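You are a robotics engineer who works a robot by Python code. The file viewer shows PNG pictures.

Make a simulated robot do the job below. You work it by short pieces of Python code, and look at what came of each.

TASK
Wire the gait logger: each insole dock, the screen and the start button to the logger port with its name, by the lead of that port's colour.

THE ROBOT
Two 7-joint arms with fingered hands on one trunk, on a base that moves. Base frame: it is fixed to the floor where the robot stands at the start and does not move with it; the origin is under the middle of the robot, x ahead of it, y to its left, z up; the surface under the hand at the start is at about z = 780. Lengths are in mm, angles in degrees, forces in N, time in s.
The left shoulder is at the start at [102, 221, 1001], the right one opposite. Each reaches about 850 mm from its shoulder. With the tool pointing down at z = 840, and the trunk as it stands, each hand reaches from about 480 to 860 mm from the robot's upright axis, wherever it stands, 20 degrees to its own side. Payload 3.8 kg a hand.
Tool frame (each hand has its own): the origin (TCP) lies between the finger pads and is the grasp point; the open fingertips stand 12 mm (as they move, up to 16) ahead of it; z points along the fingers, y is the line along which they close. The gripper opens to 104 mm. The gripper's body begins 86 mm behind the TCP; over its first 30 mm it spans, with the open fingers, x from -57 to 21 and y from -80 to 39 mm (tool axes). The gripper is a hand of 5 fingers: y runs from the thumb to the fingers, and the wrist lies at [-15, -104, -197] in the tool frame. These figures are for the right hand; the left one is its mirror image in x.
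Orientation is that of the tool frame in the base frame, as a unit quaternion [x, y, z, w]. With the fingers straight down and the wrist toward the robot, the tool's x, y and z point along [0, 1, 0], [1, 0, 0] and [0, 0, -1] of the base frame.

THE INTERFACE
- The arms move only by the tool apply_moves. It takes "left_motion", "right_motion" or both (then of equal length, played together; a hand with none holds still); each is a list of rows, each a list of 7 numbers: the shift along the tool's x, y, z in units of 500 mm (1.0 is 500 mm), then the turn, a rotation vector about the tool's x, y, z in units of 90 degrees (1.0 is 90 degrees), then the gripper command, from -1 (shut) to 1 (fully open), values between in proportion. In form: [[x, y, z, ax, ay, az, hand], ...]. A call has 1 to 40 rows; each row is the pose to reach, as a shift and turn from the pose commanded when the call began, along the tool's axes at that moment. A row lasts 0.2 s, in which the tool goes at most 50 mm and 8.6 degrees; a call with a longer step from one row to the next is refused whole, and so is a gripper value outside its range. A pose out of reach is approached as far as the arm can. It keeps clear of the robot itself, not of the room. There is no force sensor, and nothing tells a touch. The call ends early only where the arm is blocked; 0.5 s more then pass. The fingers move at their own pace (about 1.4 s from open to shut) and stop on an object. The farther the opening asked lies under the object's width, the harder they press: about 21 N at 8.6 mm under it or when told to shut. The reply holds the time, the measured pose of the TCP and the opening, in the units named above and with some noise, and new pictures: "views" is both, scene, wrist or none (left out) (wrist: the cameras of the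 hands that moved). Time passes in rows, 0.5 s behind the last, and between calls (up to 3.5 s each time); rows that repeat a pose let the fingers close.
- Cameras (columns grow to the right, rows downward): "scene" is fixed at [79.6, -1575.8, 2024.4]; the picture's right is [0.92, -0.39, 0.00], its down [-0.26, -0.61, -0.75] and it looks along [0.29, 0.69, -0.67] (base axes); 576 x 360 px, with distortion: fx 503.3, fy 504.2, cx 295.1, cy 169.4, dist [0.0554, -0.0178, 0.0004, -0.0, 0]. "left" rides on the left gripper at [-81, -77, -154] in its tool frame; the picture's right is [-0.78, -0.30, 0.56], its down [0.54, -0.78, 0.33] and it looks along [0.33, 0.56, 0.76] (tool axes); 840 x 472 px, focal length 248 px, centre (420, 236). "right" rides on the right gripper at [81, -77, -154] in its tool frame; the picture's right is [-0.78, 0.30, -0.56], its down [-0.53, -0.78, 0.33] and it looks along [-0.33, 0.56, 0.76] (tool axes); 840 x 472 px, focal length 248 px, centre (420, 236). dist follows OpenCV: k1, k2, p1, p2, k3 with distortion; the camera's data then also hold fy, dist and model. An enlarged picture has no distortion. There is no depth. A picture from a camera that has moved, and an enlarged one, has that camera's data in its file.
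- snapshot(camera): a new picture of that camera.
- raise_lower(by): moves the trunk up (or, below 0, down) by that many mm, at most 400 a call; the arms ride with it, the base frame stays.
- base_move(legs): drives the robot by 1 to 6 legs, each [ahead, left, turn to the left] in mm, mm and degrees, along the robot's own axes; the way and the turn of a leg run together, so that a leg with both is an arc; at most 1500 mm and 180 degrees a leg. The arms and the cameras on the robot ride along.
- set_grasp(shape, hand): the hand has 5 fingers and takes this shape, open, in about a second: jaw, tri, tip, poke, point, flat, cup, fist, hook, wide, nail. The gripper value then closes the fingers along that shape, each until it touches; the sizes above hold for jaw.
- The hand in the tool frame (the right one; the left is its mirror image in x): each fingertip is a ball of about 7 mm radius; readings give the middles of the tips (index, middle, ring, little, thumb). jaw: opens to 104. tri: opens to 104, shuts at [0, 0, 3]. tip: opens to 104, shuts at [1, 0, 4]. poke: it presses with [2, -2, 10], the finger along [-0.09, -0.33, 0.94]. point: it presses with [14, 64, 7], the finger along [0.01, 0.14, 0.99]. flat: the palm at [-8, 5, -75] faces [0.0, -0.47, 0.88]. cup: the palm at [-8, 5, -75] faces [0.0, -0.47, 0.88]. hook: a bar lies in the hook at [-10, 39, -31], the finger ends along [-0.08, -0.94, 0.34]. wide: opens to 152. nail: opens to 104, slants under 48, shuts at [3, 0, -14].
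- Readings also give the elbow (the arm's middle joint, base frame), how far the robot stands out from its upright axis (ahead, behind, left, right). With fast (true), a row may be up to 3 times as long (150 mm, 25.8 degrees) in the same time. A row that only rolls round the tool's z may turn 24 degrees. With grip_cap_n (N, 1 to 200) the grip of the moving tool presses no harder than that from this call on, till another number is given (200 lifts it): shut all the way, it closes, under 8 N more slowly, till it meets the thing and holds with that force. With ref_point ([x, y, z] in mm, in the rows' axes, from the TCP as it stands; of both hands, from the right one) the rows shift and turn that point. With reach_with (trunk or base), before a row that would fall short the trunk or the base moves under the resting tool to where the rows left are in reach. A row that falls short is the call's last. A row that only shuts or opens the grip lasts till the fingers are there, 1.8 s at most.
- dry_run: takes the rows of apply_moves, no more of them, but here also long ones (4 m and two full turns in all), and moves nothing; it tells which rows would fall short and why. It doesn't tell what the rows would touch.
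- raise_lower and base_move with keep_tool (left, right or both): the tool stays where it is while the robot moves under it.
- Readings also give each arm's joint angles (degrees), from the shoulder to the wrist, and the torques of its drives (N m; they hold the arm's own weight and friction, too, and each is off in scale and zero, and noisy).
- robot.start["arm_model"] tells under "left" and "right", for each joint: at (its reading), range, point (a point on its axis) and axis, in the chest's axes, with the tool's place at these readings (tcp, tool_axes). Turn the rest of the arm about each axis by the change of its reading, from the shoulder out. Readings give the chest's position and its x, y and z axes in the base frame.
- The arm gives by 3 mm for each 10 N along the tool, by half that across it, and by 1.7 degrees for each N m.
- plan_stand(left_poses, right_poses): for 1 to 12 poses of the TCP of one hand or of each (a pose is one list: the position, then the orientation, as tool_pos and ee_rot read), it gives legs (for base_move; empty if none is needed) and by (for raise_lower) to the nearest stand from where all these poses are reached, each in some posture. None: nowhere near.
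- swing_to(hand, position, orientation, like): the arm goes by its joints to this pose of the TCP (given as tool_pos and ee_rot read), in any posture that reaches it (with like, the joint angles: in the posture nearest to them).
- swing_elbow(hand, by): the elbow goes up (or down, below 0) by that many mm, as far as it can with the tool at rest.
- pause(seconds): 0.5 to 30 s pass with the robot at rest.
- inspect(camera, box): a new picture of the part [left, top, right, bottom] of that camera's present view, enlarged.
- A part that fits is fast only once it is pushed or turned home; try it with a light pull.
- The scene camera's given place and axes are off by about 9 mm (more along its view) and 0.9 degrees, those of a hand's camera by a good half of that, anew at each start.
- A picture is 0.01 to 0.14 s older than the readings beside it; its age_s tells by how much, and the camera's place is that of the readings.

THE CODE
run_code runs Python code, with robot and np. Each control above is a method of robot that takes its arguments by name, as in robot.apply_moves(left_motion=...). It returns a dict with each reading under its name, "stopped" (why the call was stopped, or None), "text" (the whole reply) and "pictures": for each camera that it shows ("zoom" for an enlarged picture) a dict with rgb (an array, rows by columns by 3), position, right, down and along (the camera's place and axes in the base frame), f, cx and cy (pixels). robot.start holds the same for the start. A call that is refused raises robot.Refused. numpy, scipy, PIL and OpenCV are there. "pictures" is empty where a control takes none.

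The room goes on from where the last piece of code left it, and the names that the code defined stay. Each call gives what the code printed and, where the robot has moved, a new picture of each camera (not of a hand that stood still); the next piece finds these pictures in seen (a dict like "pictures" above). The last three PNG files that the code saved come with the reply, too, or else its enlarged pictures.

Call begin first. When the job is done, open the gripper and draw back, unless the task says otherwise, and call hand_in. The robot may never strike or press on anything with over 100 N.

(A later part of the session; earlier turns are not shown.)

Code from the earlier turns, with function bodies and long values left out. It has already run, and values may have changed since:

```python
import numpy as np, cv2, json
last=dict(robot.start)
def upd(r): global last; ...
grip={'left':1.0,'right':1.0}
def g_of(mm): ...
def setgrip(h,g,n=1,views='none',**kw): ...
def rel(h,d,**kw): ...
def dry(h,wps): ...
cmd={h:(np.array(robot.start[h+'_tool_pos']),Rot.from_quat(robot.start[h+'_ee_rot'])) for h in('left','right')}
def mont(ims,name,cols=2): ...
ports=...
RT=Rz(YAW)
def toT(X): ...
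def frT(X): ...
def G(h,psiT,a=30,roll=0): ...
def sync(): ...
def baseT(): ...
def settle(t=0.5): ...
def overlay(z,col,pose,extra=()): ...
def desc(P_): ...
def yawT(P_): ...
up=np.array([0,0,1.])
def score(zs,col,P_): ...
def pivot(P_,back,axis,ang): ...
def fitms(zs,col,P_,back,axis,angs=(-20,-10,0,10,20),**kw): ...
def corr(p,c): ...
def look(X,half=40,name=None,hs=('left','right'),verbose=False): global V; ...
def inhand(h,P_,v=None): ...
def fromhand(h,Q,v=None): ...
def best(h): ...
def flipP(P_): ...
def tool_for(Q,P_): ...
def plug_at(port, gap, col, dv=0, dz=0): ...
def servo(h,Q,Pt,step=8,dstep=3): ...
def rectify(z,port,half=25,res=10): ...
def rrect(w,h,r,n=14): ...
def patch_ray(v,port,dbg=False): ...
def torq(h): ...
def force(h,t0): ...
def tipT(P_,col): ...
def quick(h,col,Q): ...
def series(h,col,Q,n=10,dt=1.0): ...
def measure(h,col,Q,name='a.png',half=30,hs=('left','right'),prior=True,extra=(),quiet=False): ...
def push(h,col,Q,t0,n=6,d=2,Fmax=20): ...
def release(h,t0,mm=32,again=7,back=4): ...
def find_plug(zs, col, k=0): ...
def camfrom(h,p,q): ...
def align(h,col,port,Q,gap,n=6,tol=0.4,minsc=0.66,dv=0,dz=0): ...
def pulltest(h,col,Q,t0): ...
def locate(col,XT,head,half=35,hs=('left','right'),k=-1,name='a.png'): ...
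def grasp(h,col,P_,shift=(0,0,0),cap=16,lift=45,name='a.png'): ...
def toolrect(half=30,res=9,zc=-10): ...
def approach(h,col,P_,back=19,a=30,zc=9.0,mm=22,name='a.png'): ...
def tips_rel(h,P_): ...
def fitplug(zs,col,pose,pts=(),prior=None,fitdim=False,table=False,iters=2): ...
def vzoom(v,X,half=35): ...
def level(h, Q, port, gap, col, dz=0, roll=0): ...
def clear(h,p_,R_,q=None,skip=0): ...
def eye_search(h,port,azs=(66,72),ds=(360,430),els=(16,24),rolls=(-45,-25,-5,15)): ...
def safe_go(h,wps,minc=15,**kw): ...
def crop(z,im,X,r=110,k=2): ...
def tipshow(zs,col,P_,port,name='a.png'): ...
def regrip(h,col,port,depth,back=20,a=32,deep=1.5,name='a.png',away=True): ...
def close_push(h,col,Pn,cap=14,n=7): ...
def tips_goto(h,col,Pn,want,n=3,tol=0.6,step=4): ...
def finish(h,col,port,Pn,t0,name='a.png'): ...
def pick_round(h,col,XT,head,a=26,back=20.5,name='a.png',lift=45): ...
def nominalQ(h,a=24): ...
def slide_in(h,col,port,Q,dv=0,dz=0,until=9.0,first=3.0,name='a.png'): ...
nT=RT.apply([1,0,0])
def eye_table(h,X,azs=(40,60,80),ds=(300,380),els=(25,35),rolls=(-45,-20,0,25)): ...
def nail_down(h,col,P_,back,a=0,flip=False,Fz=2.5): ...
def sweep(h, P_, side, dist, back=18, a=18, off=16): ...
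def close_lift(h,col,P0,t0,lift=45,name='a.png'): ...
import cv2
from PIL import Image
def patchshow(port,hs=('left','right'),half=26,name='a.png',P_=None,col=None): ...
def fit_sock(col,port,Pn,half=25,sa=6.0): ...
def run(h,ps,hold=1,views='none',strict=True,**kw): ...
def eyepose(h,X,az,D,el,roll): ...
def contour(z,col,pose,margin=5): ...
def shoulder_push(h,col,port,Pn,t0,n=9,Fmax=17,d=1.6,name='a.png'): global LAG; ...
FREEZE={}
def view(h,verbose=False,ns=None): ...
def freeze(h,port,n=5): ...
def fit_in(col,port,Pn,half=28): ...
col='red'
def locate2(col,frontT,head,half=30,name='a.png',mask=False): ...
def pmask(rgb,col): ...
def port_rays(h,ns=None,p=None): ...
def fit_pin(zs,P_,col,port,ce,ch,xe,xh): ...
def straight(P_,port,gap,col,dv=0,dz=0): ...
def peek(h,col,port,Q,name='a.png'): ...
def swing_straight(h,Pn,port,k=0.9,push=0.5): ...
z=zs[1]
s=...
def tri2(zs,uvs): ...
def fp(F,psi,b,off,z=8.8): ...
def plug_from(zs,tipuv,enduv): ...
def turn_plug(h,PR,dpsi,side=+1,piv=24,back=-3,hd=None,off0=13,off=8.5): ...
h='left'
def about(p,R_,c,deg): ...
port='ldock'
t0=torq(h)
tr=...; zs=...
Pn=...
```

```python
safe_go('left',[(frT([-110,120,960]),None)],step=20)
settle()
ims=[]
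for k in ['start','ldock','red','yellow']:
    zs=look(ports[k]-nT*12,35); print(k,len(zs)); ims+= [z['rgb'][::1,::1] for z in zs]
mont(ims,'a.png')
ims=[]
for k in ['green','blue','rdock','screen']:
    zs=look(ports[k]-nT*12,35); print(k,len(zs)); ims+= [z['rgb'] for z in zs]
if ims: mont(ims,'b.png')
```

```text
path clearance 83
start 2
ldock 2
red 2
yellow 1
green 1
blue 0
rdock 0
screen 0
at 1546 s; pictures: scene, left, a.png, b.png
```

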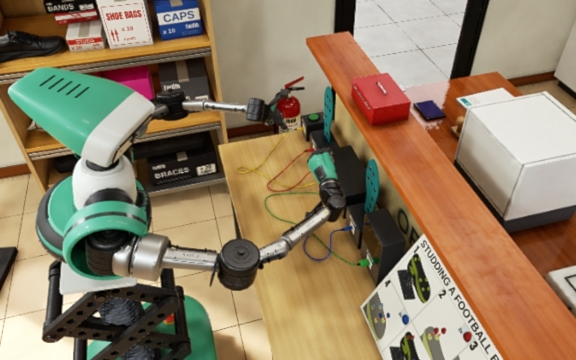

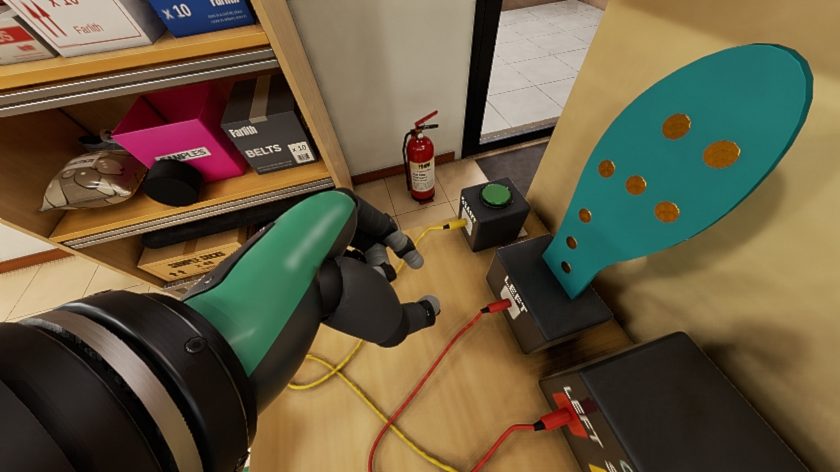

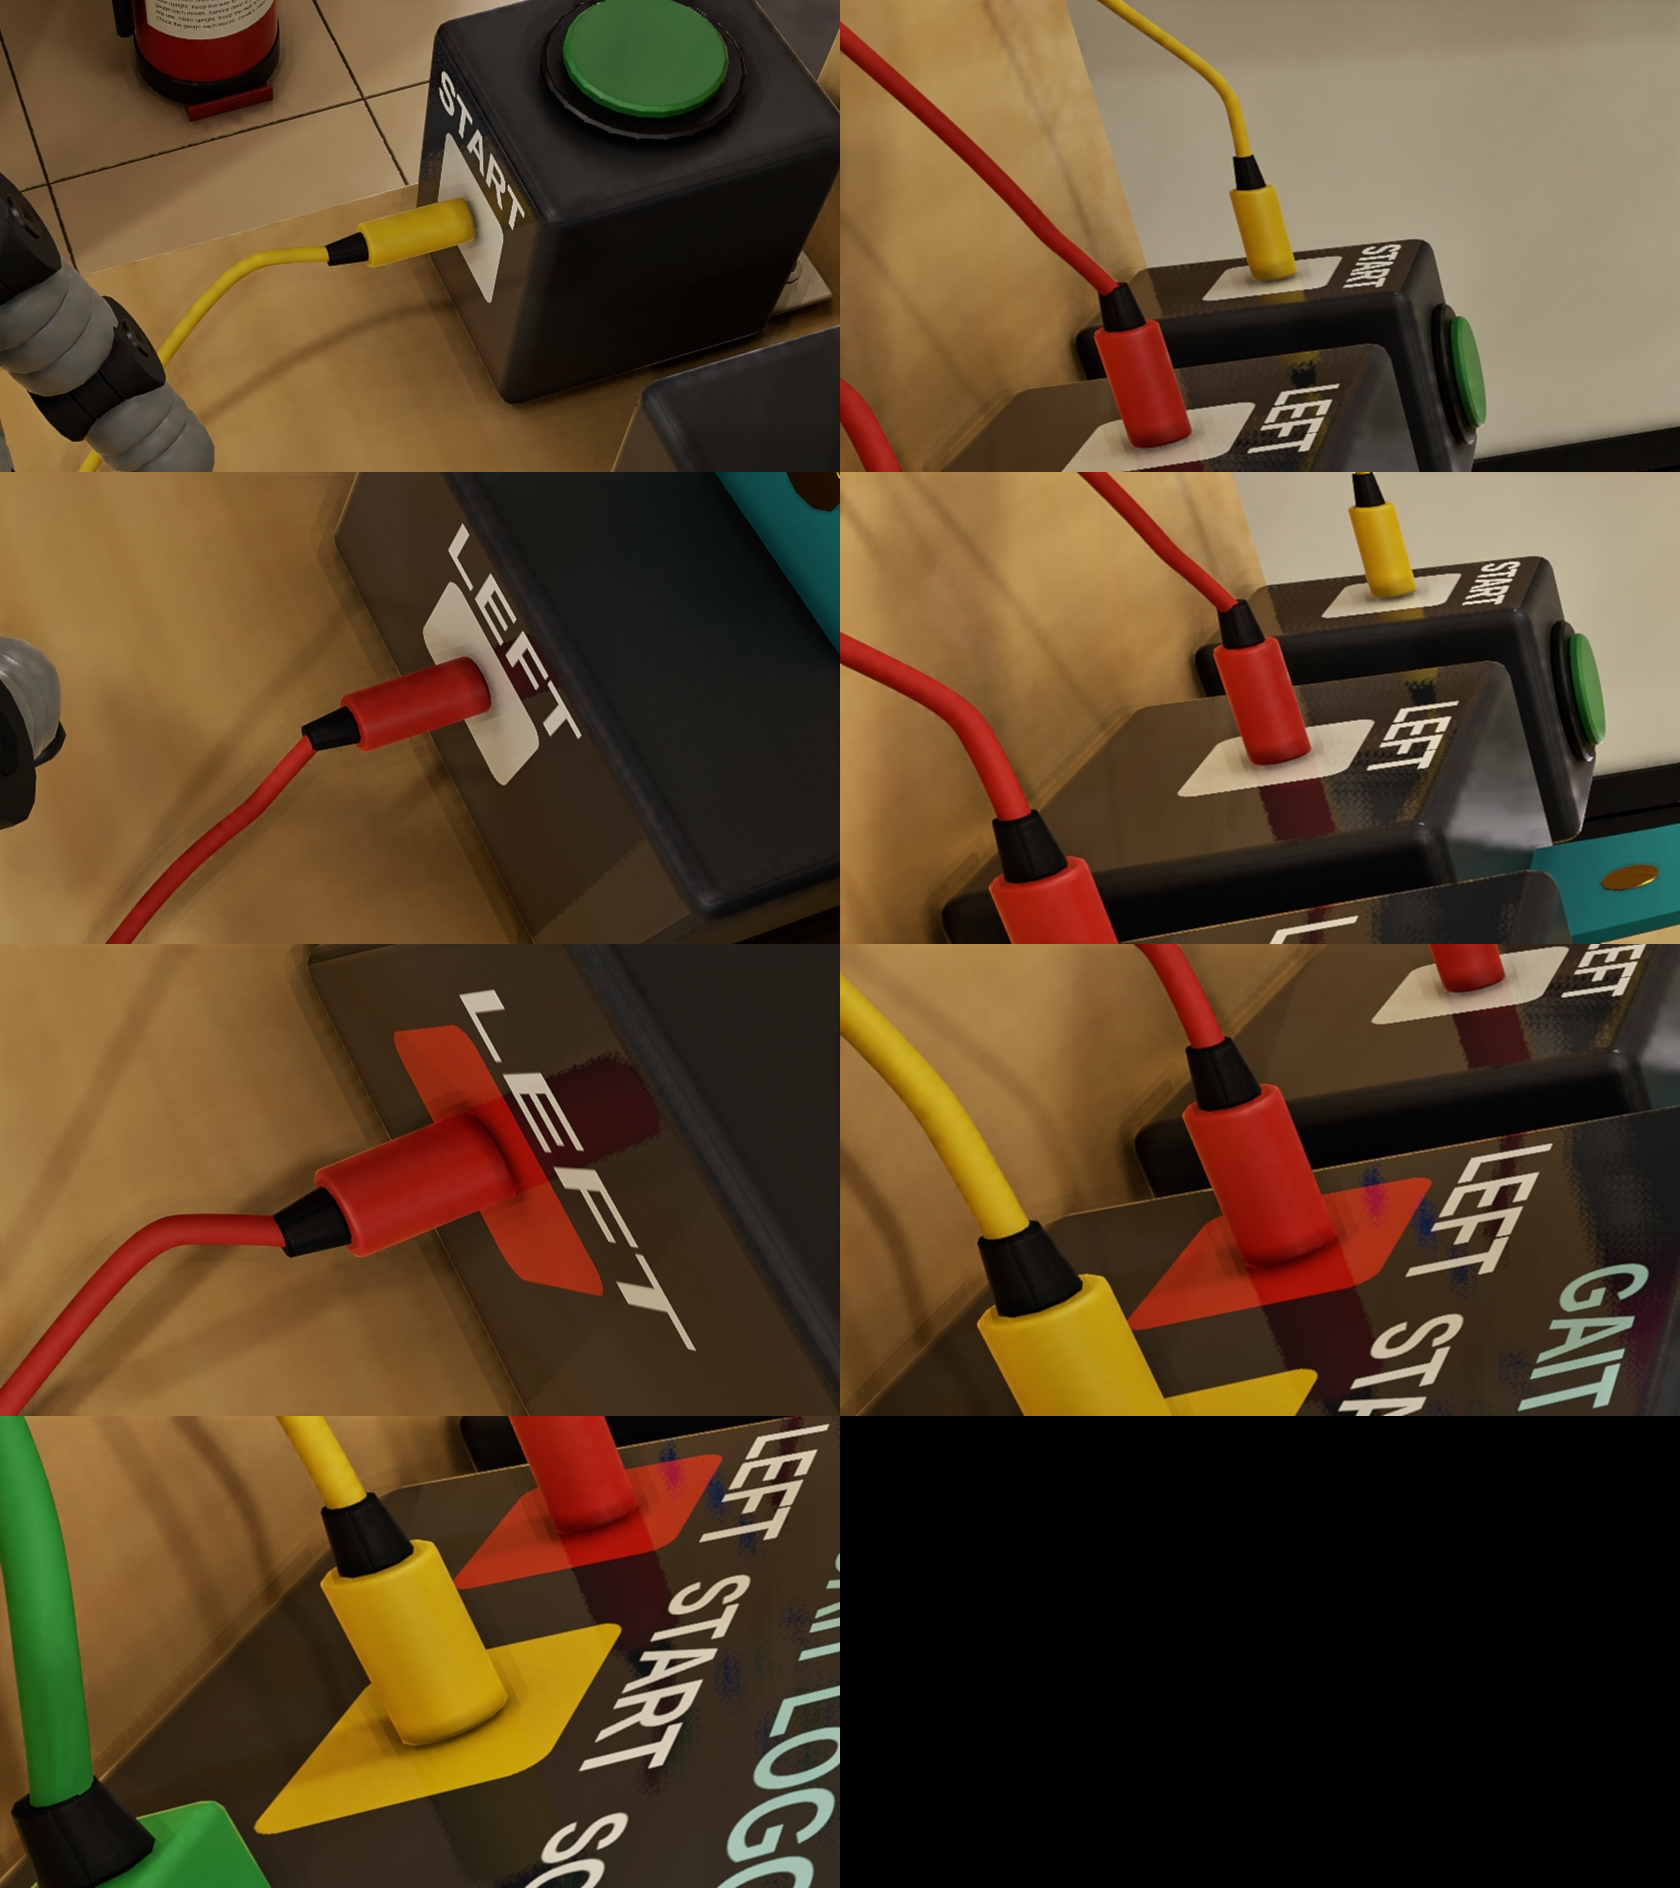

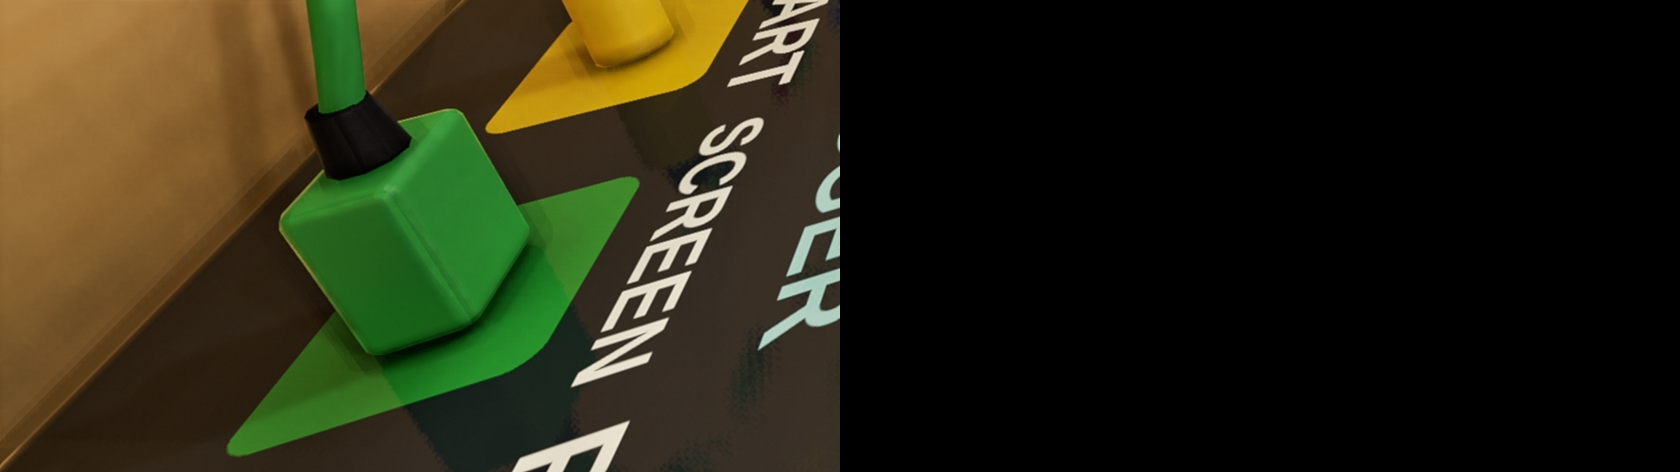

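```python
wps=[(frT([-110,-190,1010]),None),(frT([-115,-280,975]),G('right',0,32))]
print(dry('right',wps))
safe_go('right',wps,step=25,dstep=5); settle()
ims=[]
for k in ['green','blue','rdock','screen']:
    zs=look(ports[k]-nT*12,35,hs=('right',)); print(k,len(zs)); ims+= [z['rgb'] for z in zs]
if ims: mont(ims,'b.png')
```

```text
every row is in reach
right fingertips at the last pose, as now bent (base frame): [[545.0, -654.0, 970.0], [514.0, -626.0, 1009.0], [496.0, -620.0, 1008.0], [483.0, -618.0, 1007.0], [550.0, -613.0, 971.0]]
path clearance 56
green 0
blue 1
rdock 1
screen 1
at 1556 s; pictures: scene, right, b.png
```

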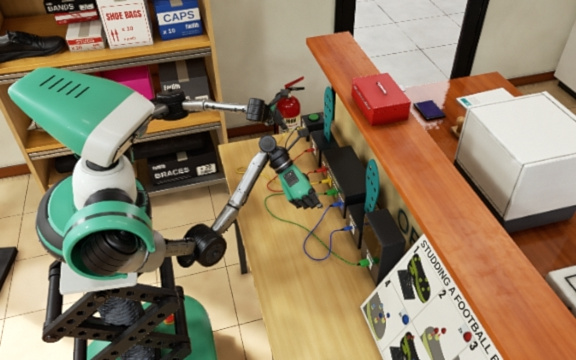

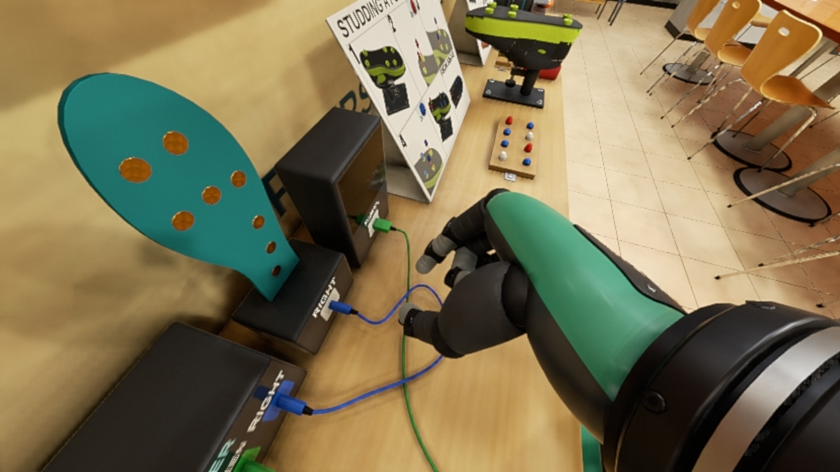

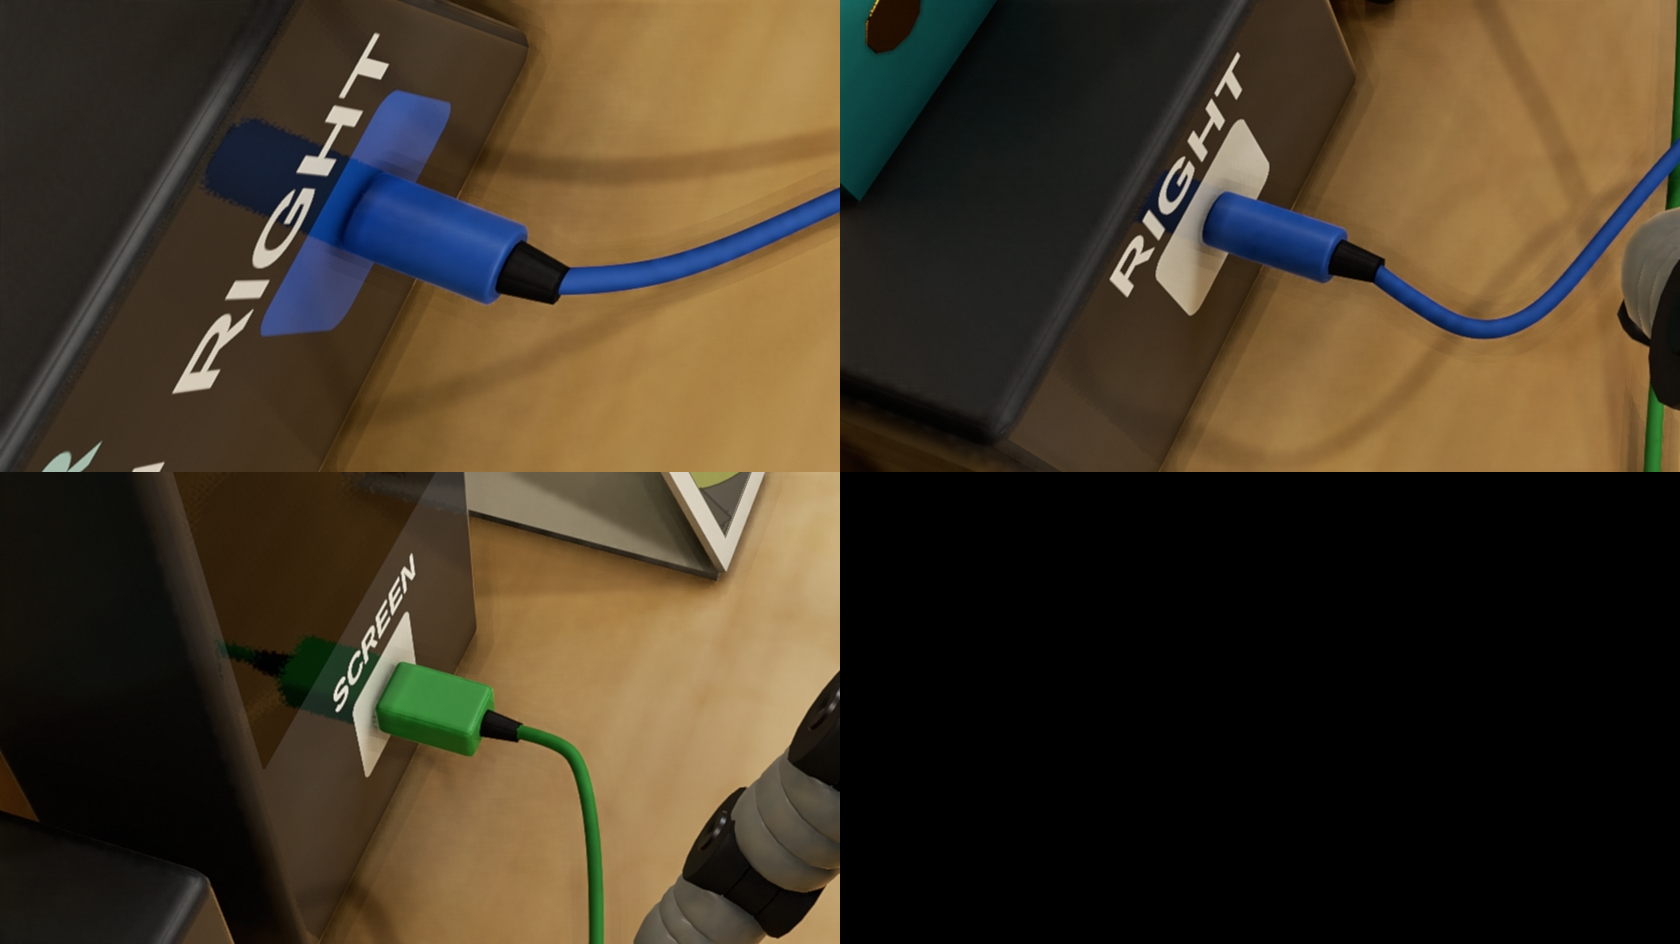

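```python
safe_go('right',[(frT([-170,-300,1020]),None)],step=25)
safe_go('left',[(frT([-170,100,1020]),None)],step=25)
setgrip('right',1,n=3,grip_cap_n=200); setgrip('left',1,n=3,grip_cap_n=200)
r=upd(robot.pause(seconds=3))
print(last['left_opening'],last['right_opening'],toT(np.array(last['left_tool_pos'])).round(),toT(np.array(last['right_tool_pos'])).round())
s=robot.snapshot(camera='scene')['pictures']['scene']['rgb']
s0=robot.start['pictures']['scene']['rgb']
import cv2
mont([cv2.resize(x,None,fx=1.6,fy=1.6,interpolation=cv2.INTER_CUBIC) for x in (s0,s)],'a.png')
z=robot.inspect(camera='scene',box=[215,90,435,300])['pictures']['zoom']['rgb']; Image.fromarray(z).save('b.png')
```

```text
path clearance 127
right hand would fall short: row 1 (row 1: the arm would meet the robot's body; short by 57.0 mm and 0.0 degrees; another posture of the arm reaches the last pose; with reach_with the robot looks for a place from which the rows are in reach)
right fingertips at the last pose, as now bent (base frame): [[488.0, -667.0, 1015.0], [457.0, -639.0, 1054.0], [439.0, -633.0, 1053.0], [426.0, -631.0, 1052.0], [493.0, -626.0, 1016.0]]
Traceback (most recent call last):
  File "code216", line 1, in <module>
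    safe_go('right',[(frT([-170,-300,1020]),None)],step=25)
    ~~~~~~~^^^^^^^^^^^^^^^^^^^^^^^^^^^^^^^^^^^^^^^^^^^^^^^^
  File "code80", line 5, in safe_go
    return go(h,wps,**kw)
  File "code19", line 5, in go
    print(t); raise Stop()
              ^^^^^^^^^^^^
Stop
at 1556 s; pictures: scene
```

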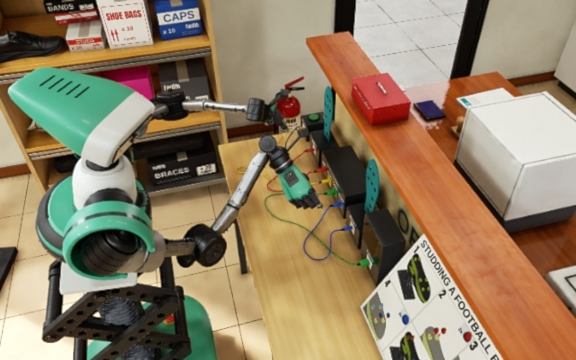

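```python
setgrip('right',1,n=3,grip_cap_n=200); setgrip('left',1,n=3,grip_cap_n=200)
print(last['left_opening'],last['right_opening'],last['stands out'],last['robot x, y, heading'])
p=robot.snapshot(camera='scene')['pictures']['scene']
import cv2
im=cv2.resize(p['rgb'],None,fx=2,fy=2,interpolation=cv2.INTER_CUBIC).copy()
def pj(X):
    d=np.array(X,float)-np.array(p['position']); z=d@np.array(p['along'])
    return (int(2*(p['cx']+p['f']*(d@np.array(p['right']))/z)),int(2*(p['cy']+p['f']*(d@np.array(p['down']))/z)))
x,y,hd=last['robot x, y, heading']; c,s_=np.cos(np.radians(hd)),np.sin(np.radians(hd))
for back,colr in((0,(255,0,0)),(150,(0,0,255))):
    pts=[pj([x+c*(a-back)-s_*b,y+s_*(a-back)+c*b,0]) for a,b in((300,300),(300,-300),(-388,-300),(-388,300))]
    cv2.polylines(im,[np.array(pts)],True,colr,2)
Image.fromarray(im).save('a.png')
```

```text
97.3 94.2 [628.0, 388.0, 507.0, 347.0] [-43.2, -481.1, -7.3]
at 1567 s; pictures: scene, right, left, a.png
```

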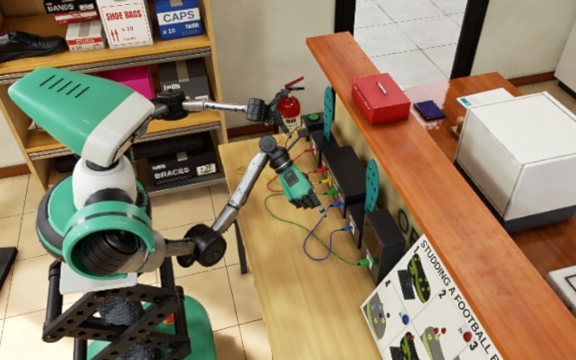

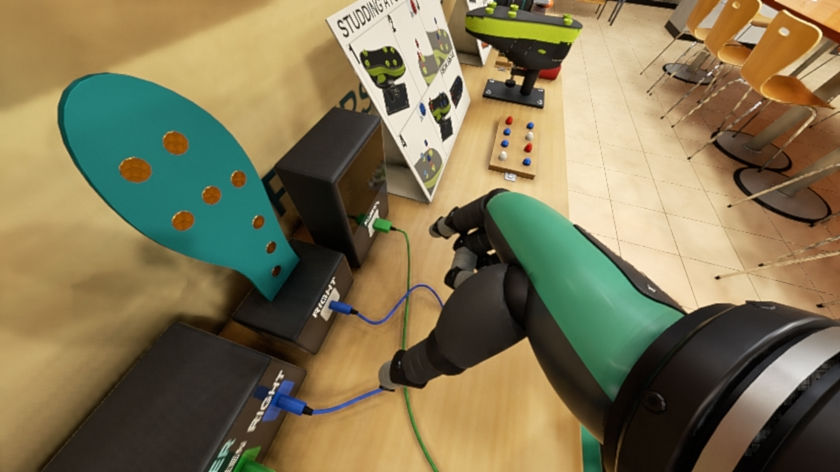

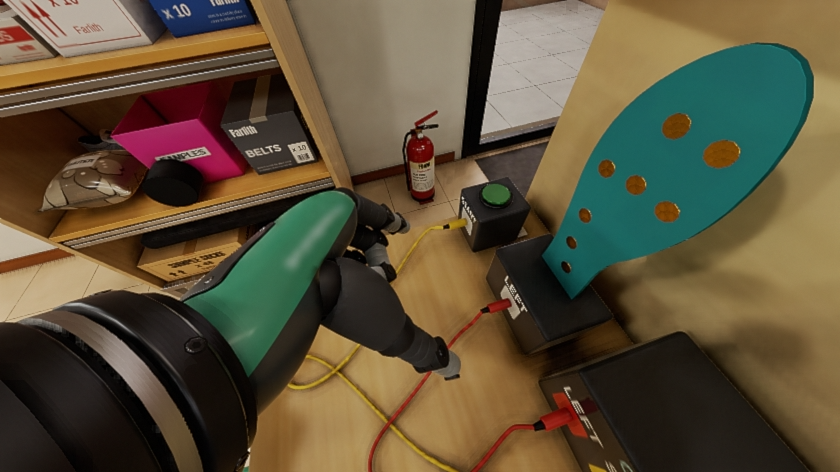

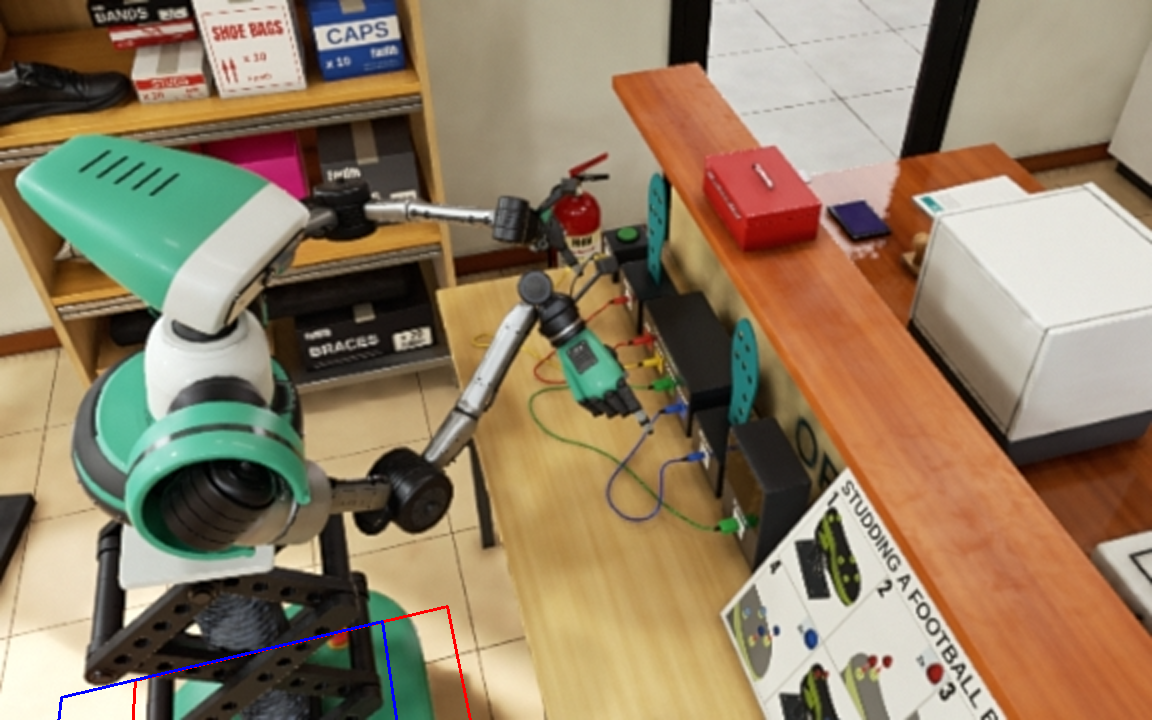

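```python
for hh in ('left','right'): print(hh,[round(clear(hh,cmd[hh][0]-nT*100+up*dz,cmd[hh][1])) for dz in (0,40,80)])
r=upd(robot.base_move(legs=[[-100,0,0]])); sync(); print(r['stopped'],baseT())
r=upd(robot.raise_lower(by=70)); sync(); print(r['stopped'])
r=upd(robot.pause(seconds=3))
print(last['left_opening'],last['right_opening'],toT(np.array(last['left_tool_pos'])).round(),toT(np.array(last['right_tool_pos'])).round())
s=robot.snapshot(camera='scene')['pictures']['scene']['rgb']
s0=robot.start['pictures']['scene']['rgb']
mont([cv2.resize(x,None,fx=1.6,fy=1.6,interpolation=cv2.INTER_CUBIC) for x in (s0,s)],'a.png')
z=robot.inspect(camera='scene',box=[205,95,445,295])['pictures']['zoom']['rgb']; Image.fromarray(z).save('b.png')
```

```text
left [149, 189, 222]
right [164, 204, 225]
None (array([-821.85, -202.62]), np.float64(0.4960722393273871))
None
97.3 95.5 [-208.  121. 1027.] [-216. -280. 1044.]
at 1577 s; pictures: scene, right, left, a.png, b.png
```

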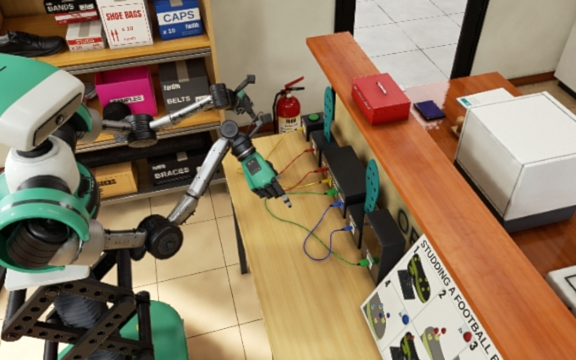

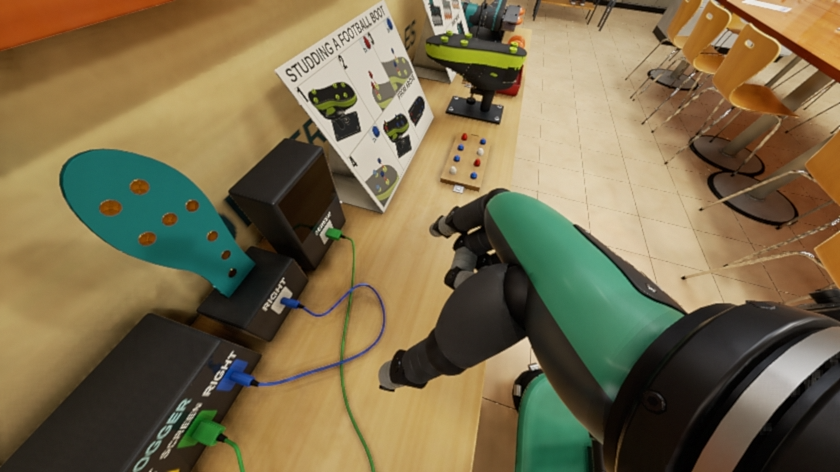

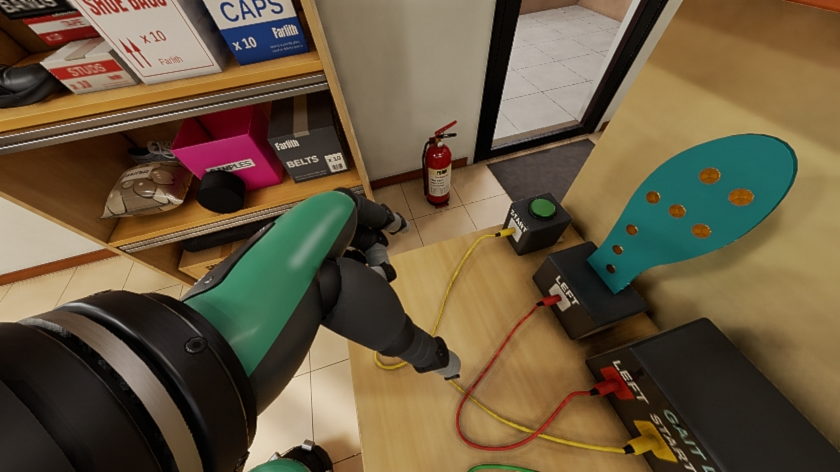

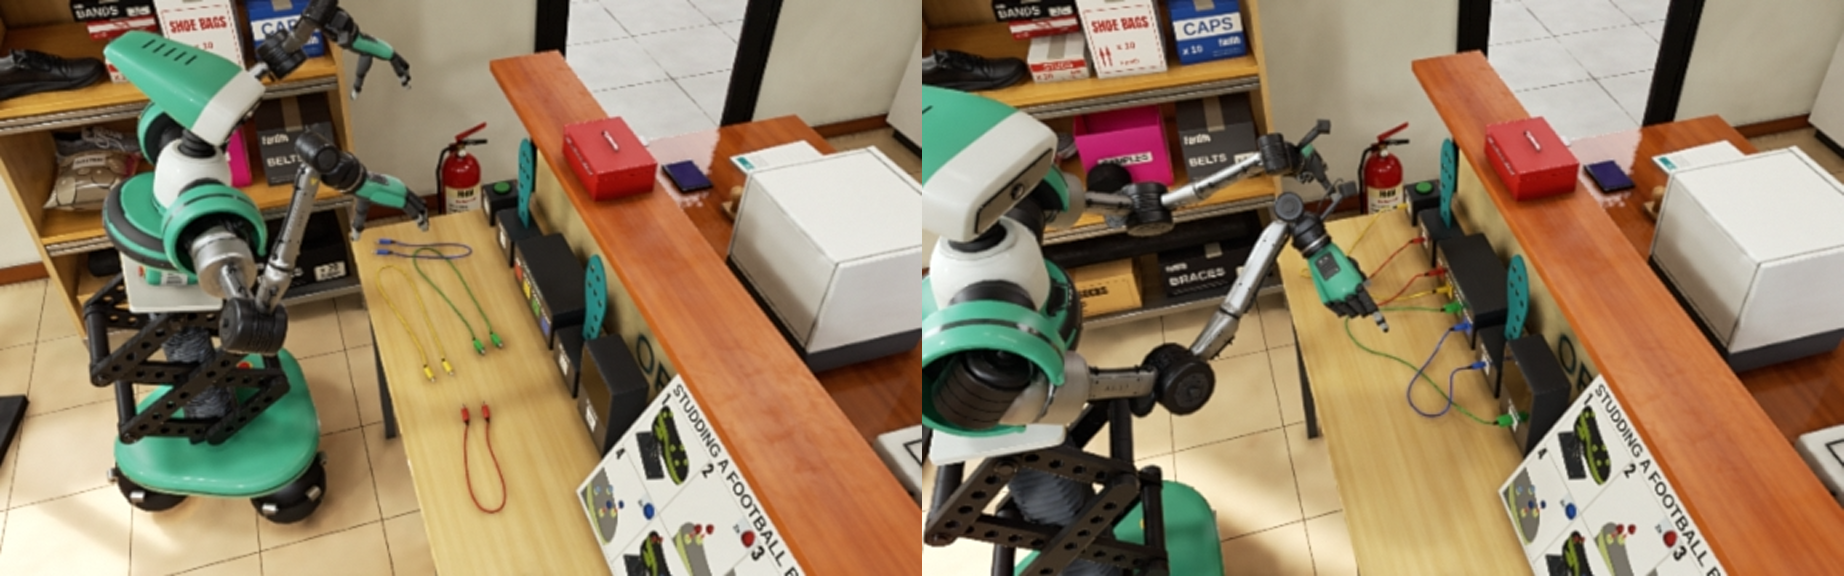

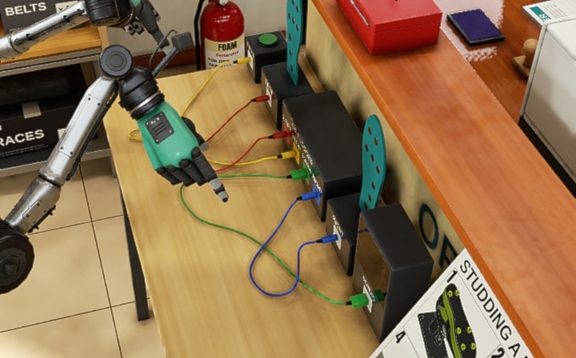

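Request:
hand_in()

```text
Handed in.
```

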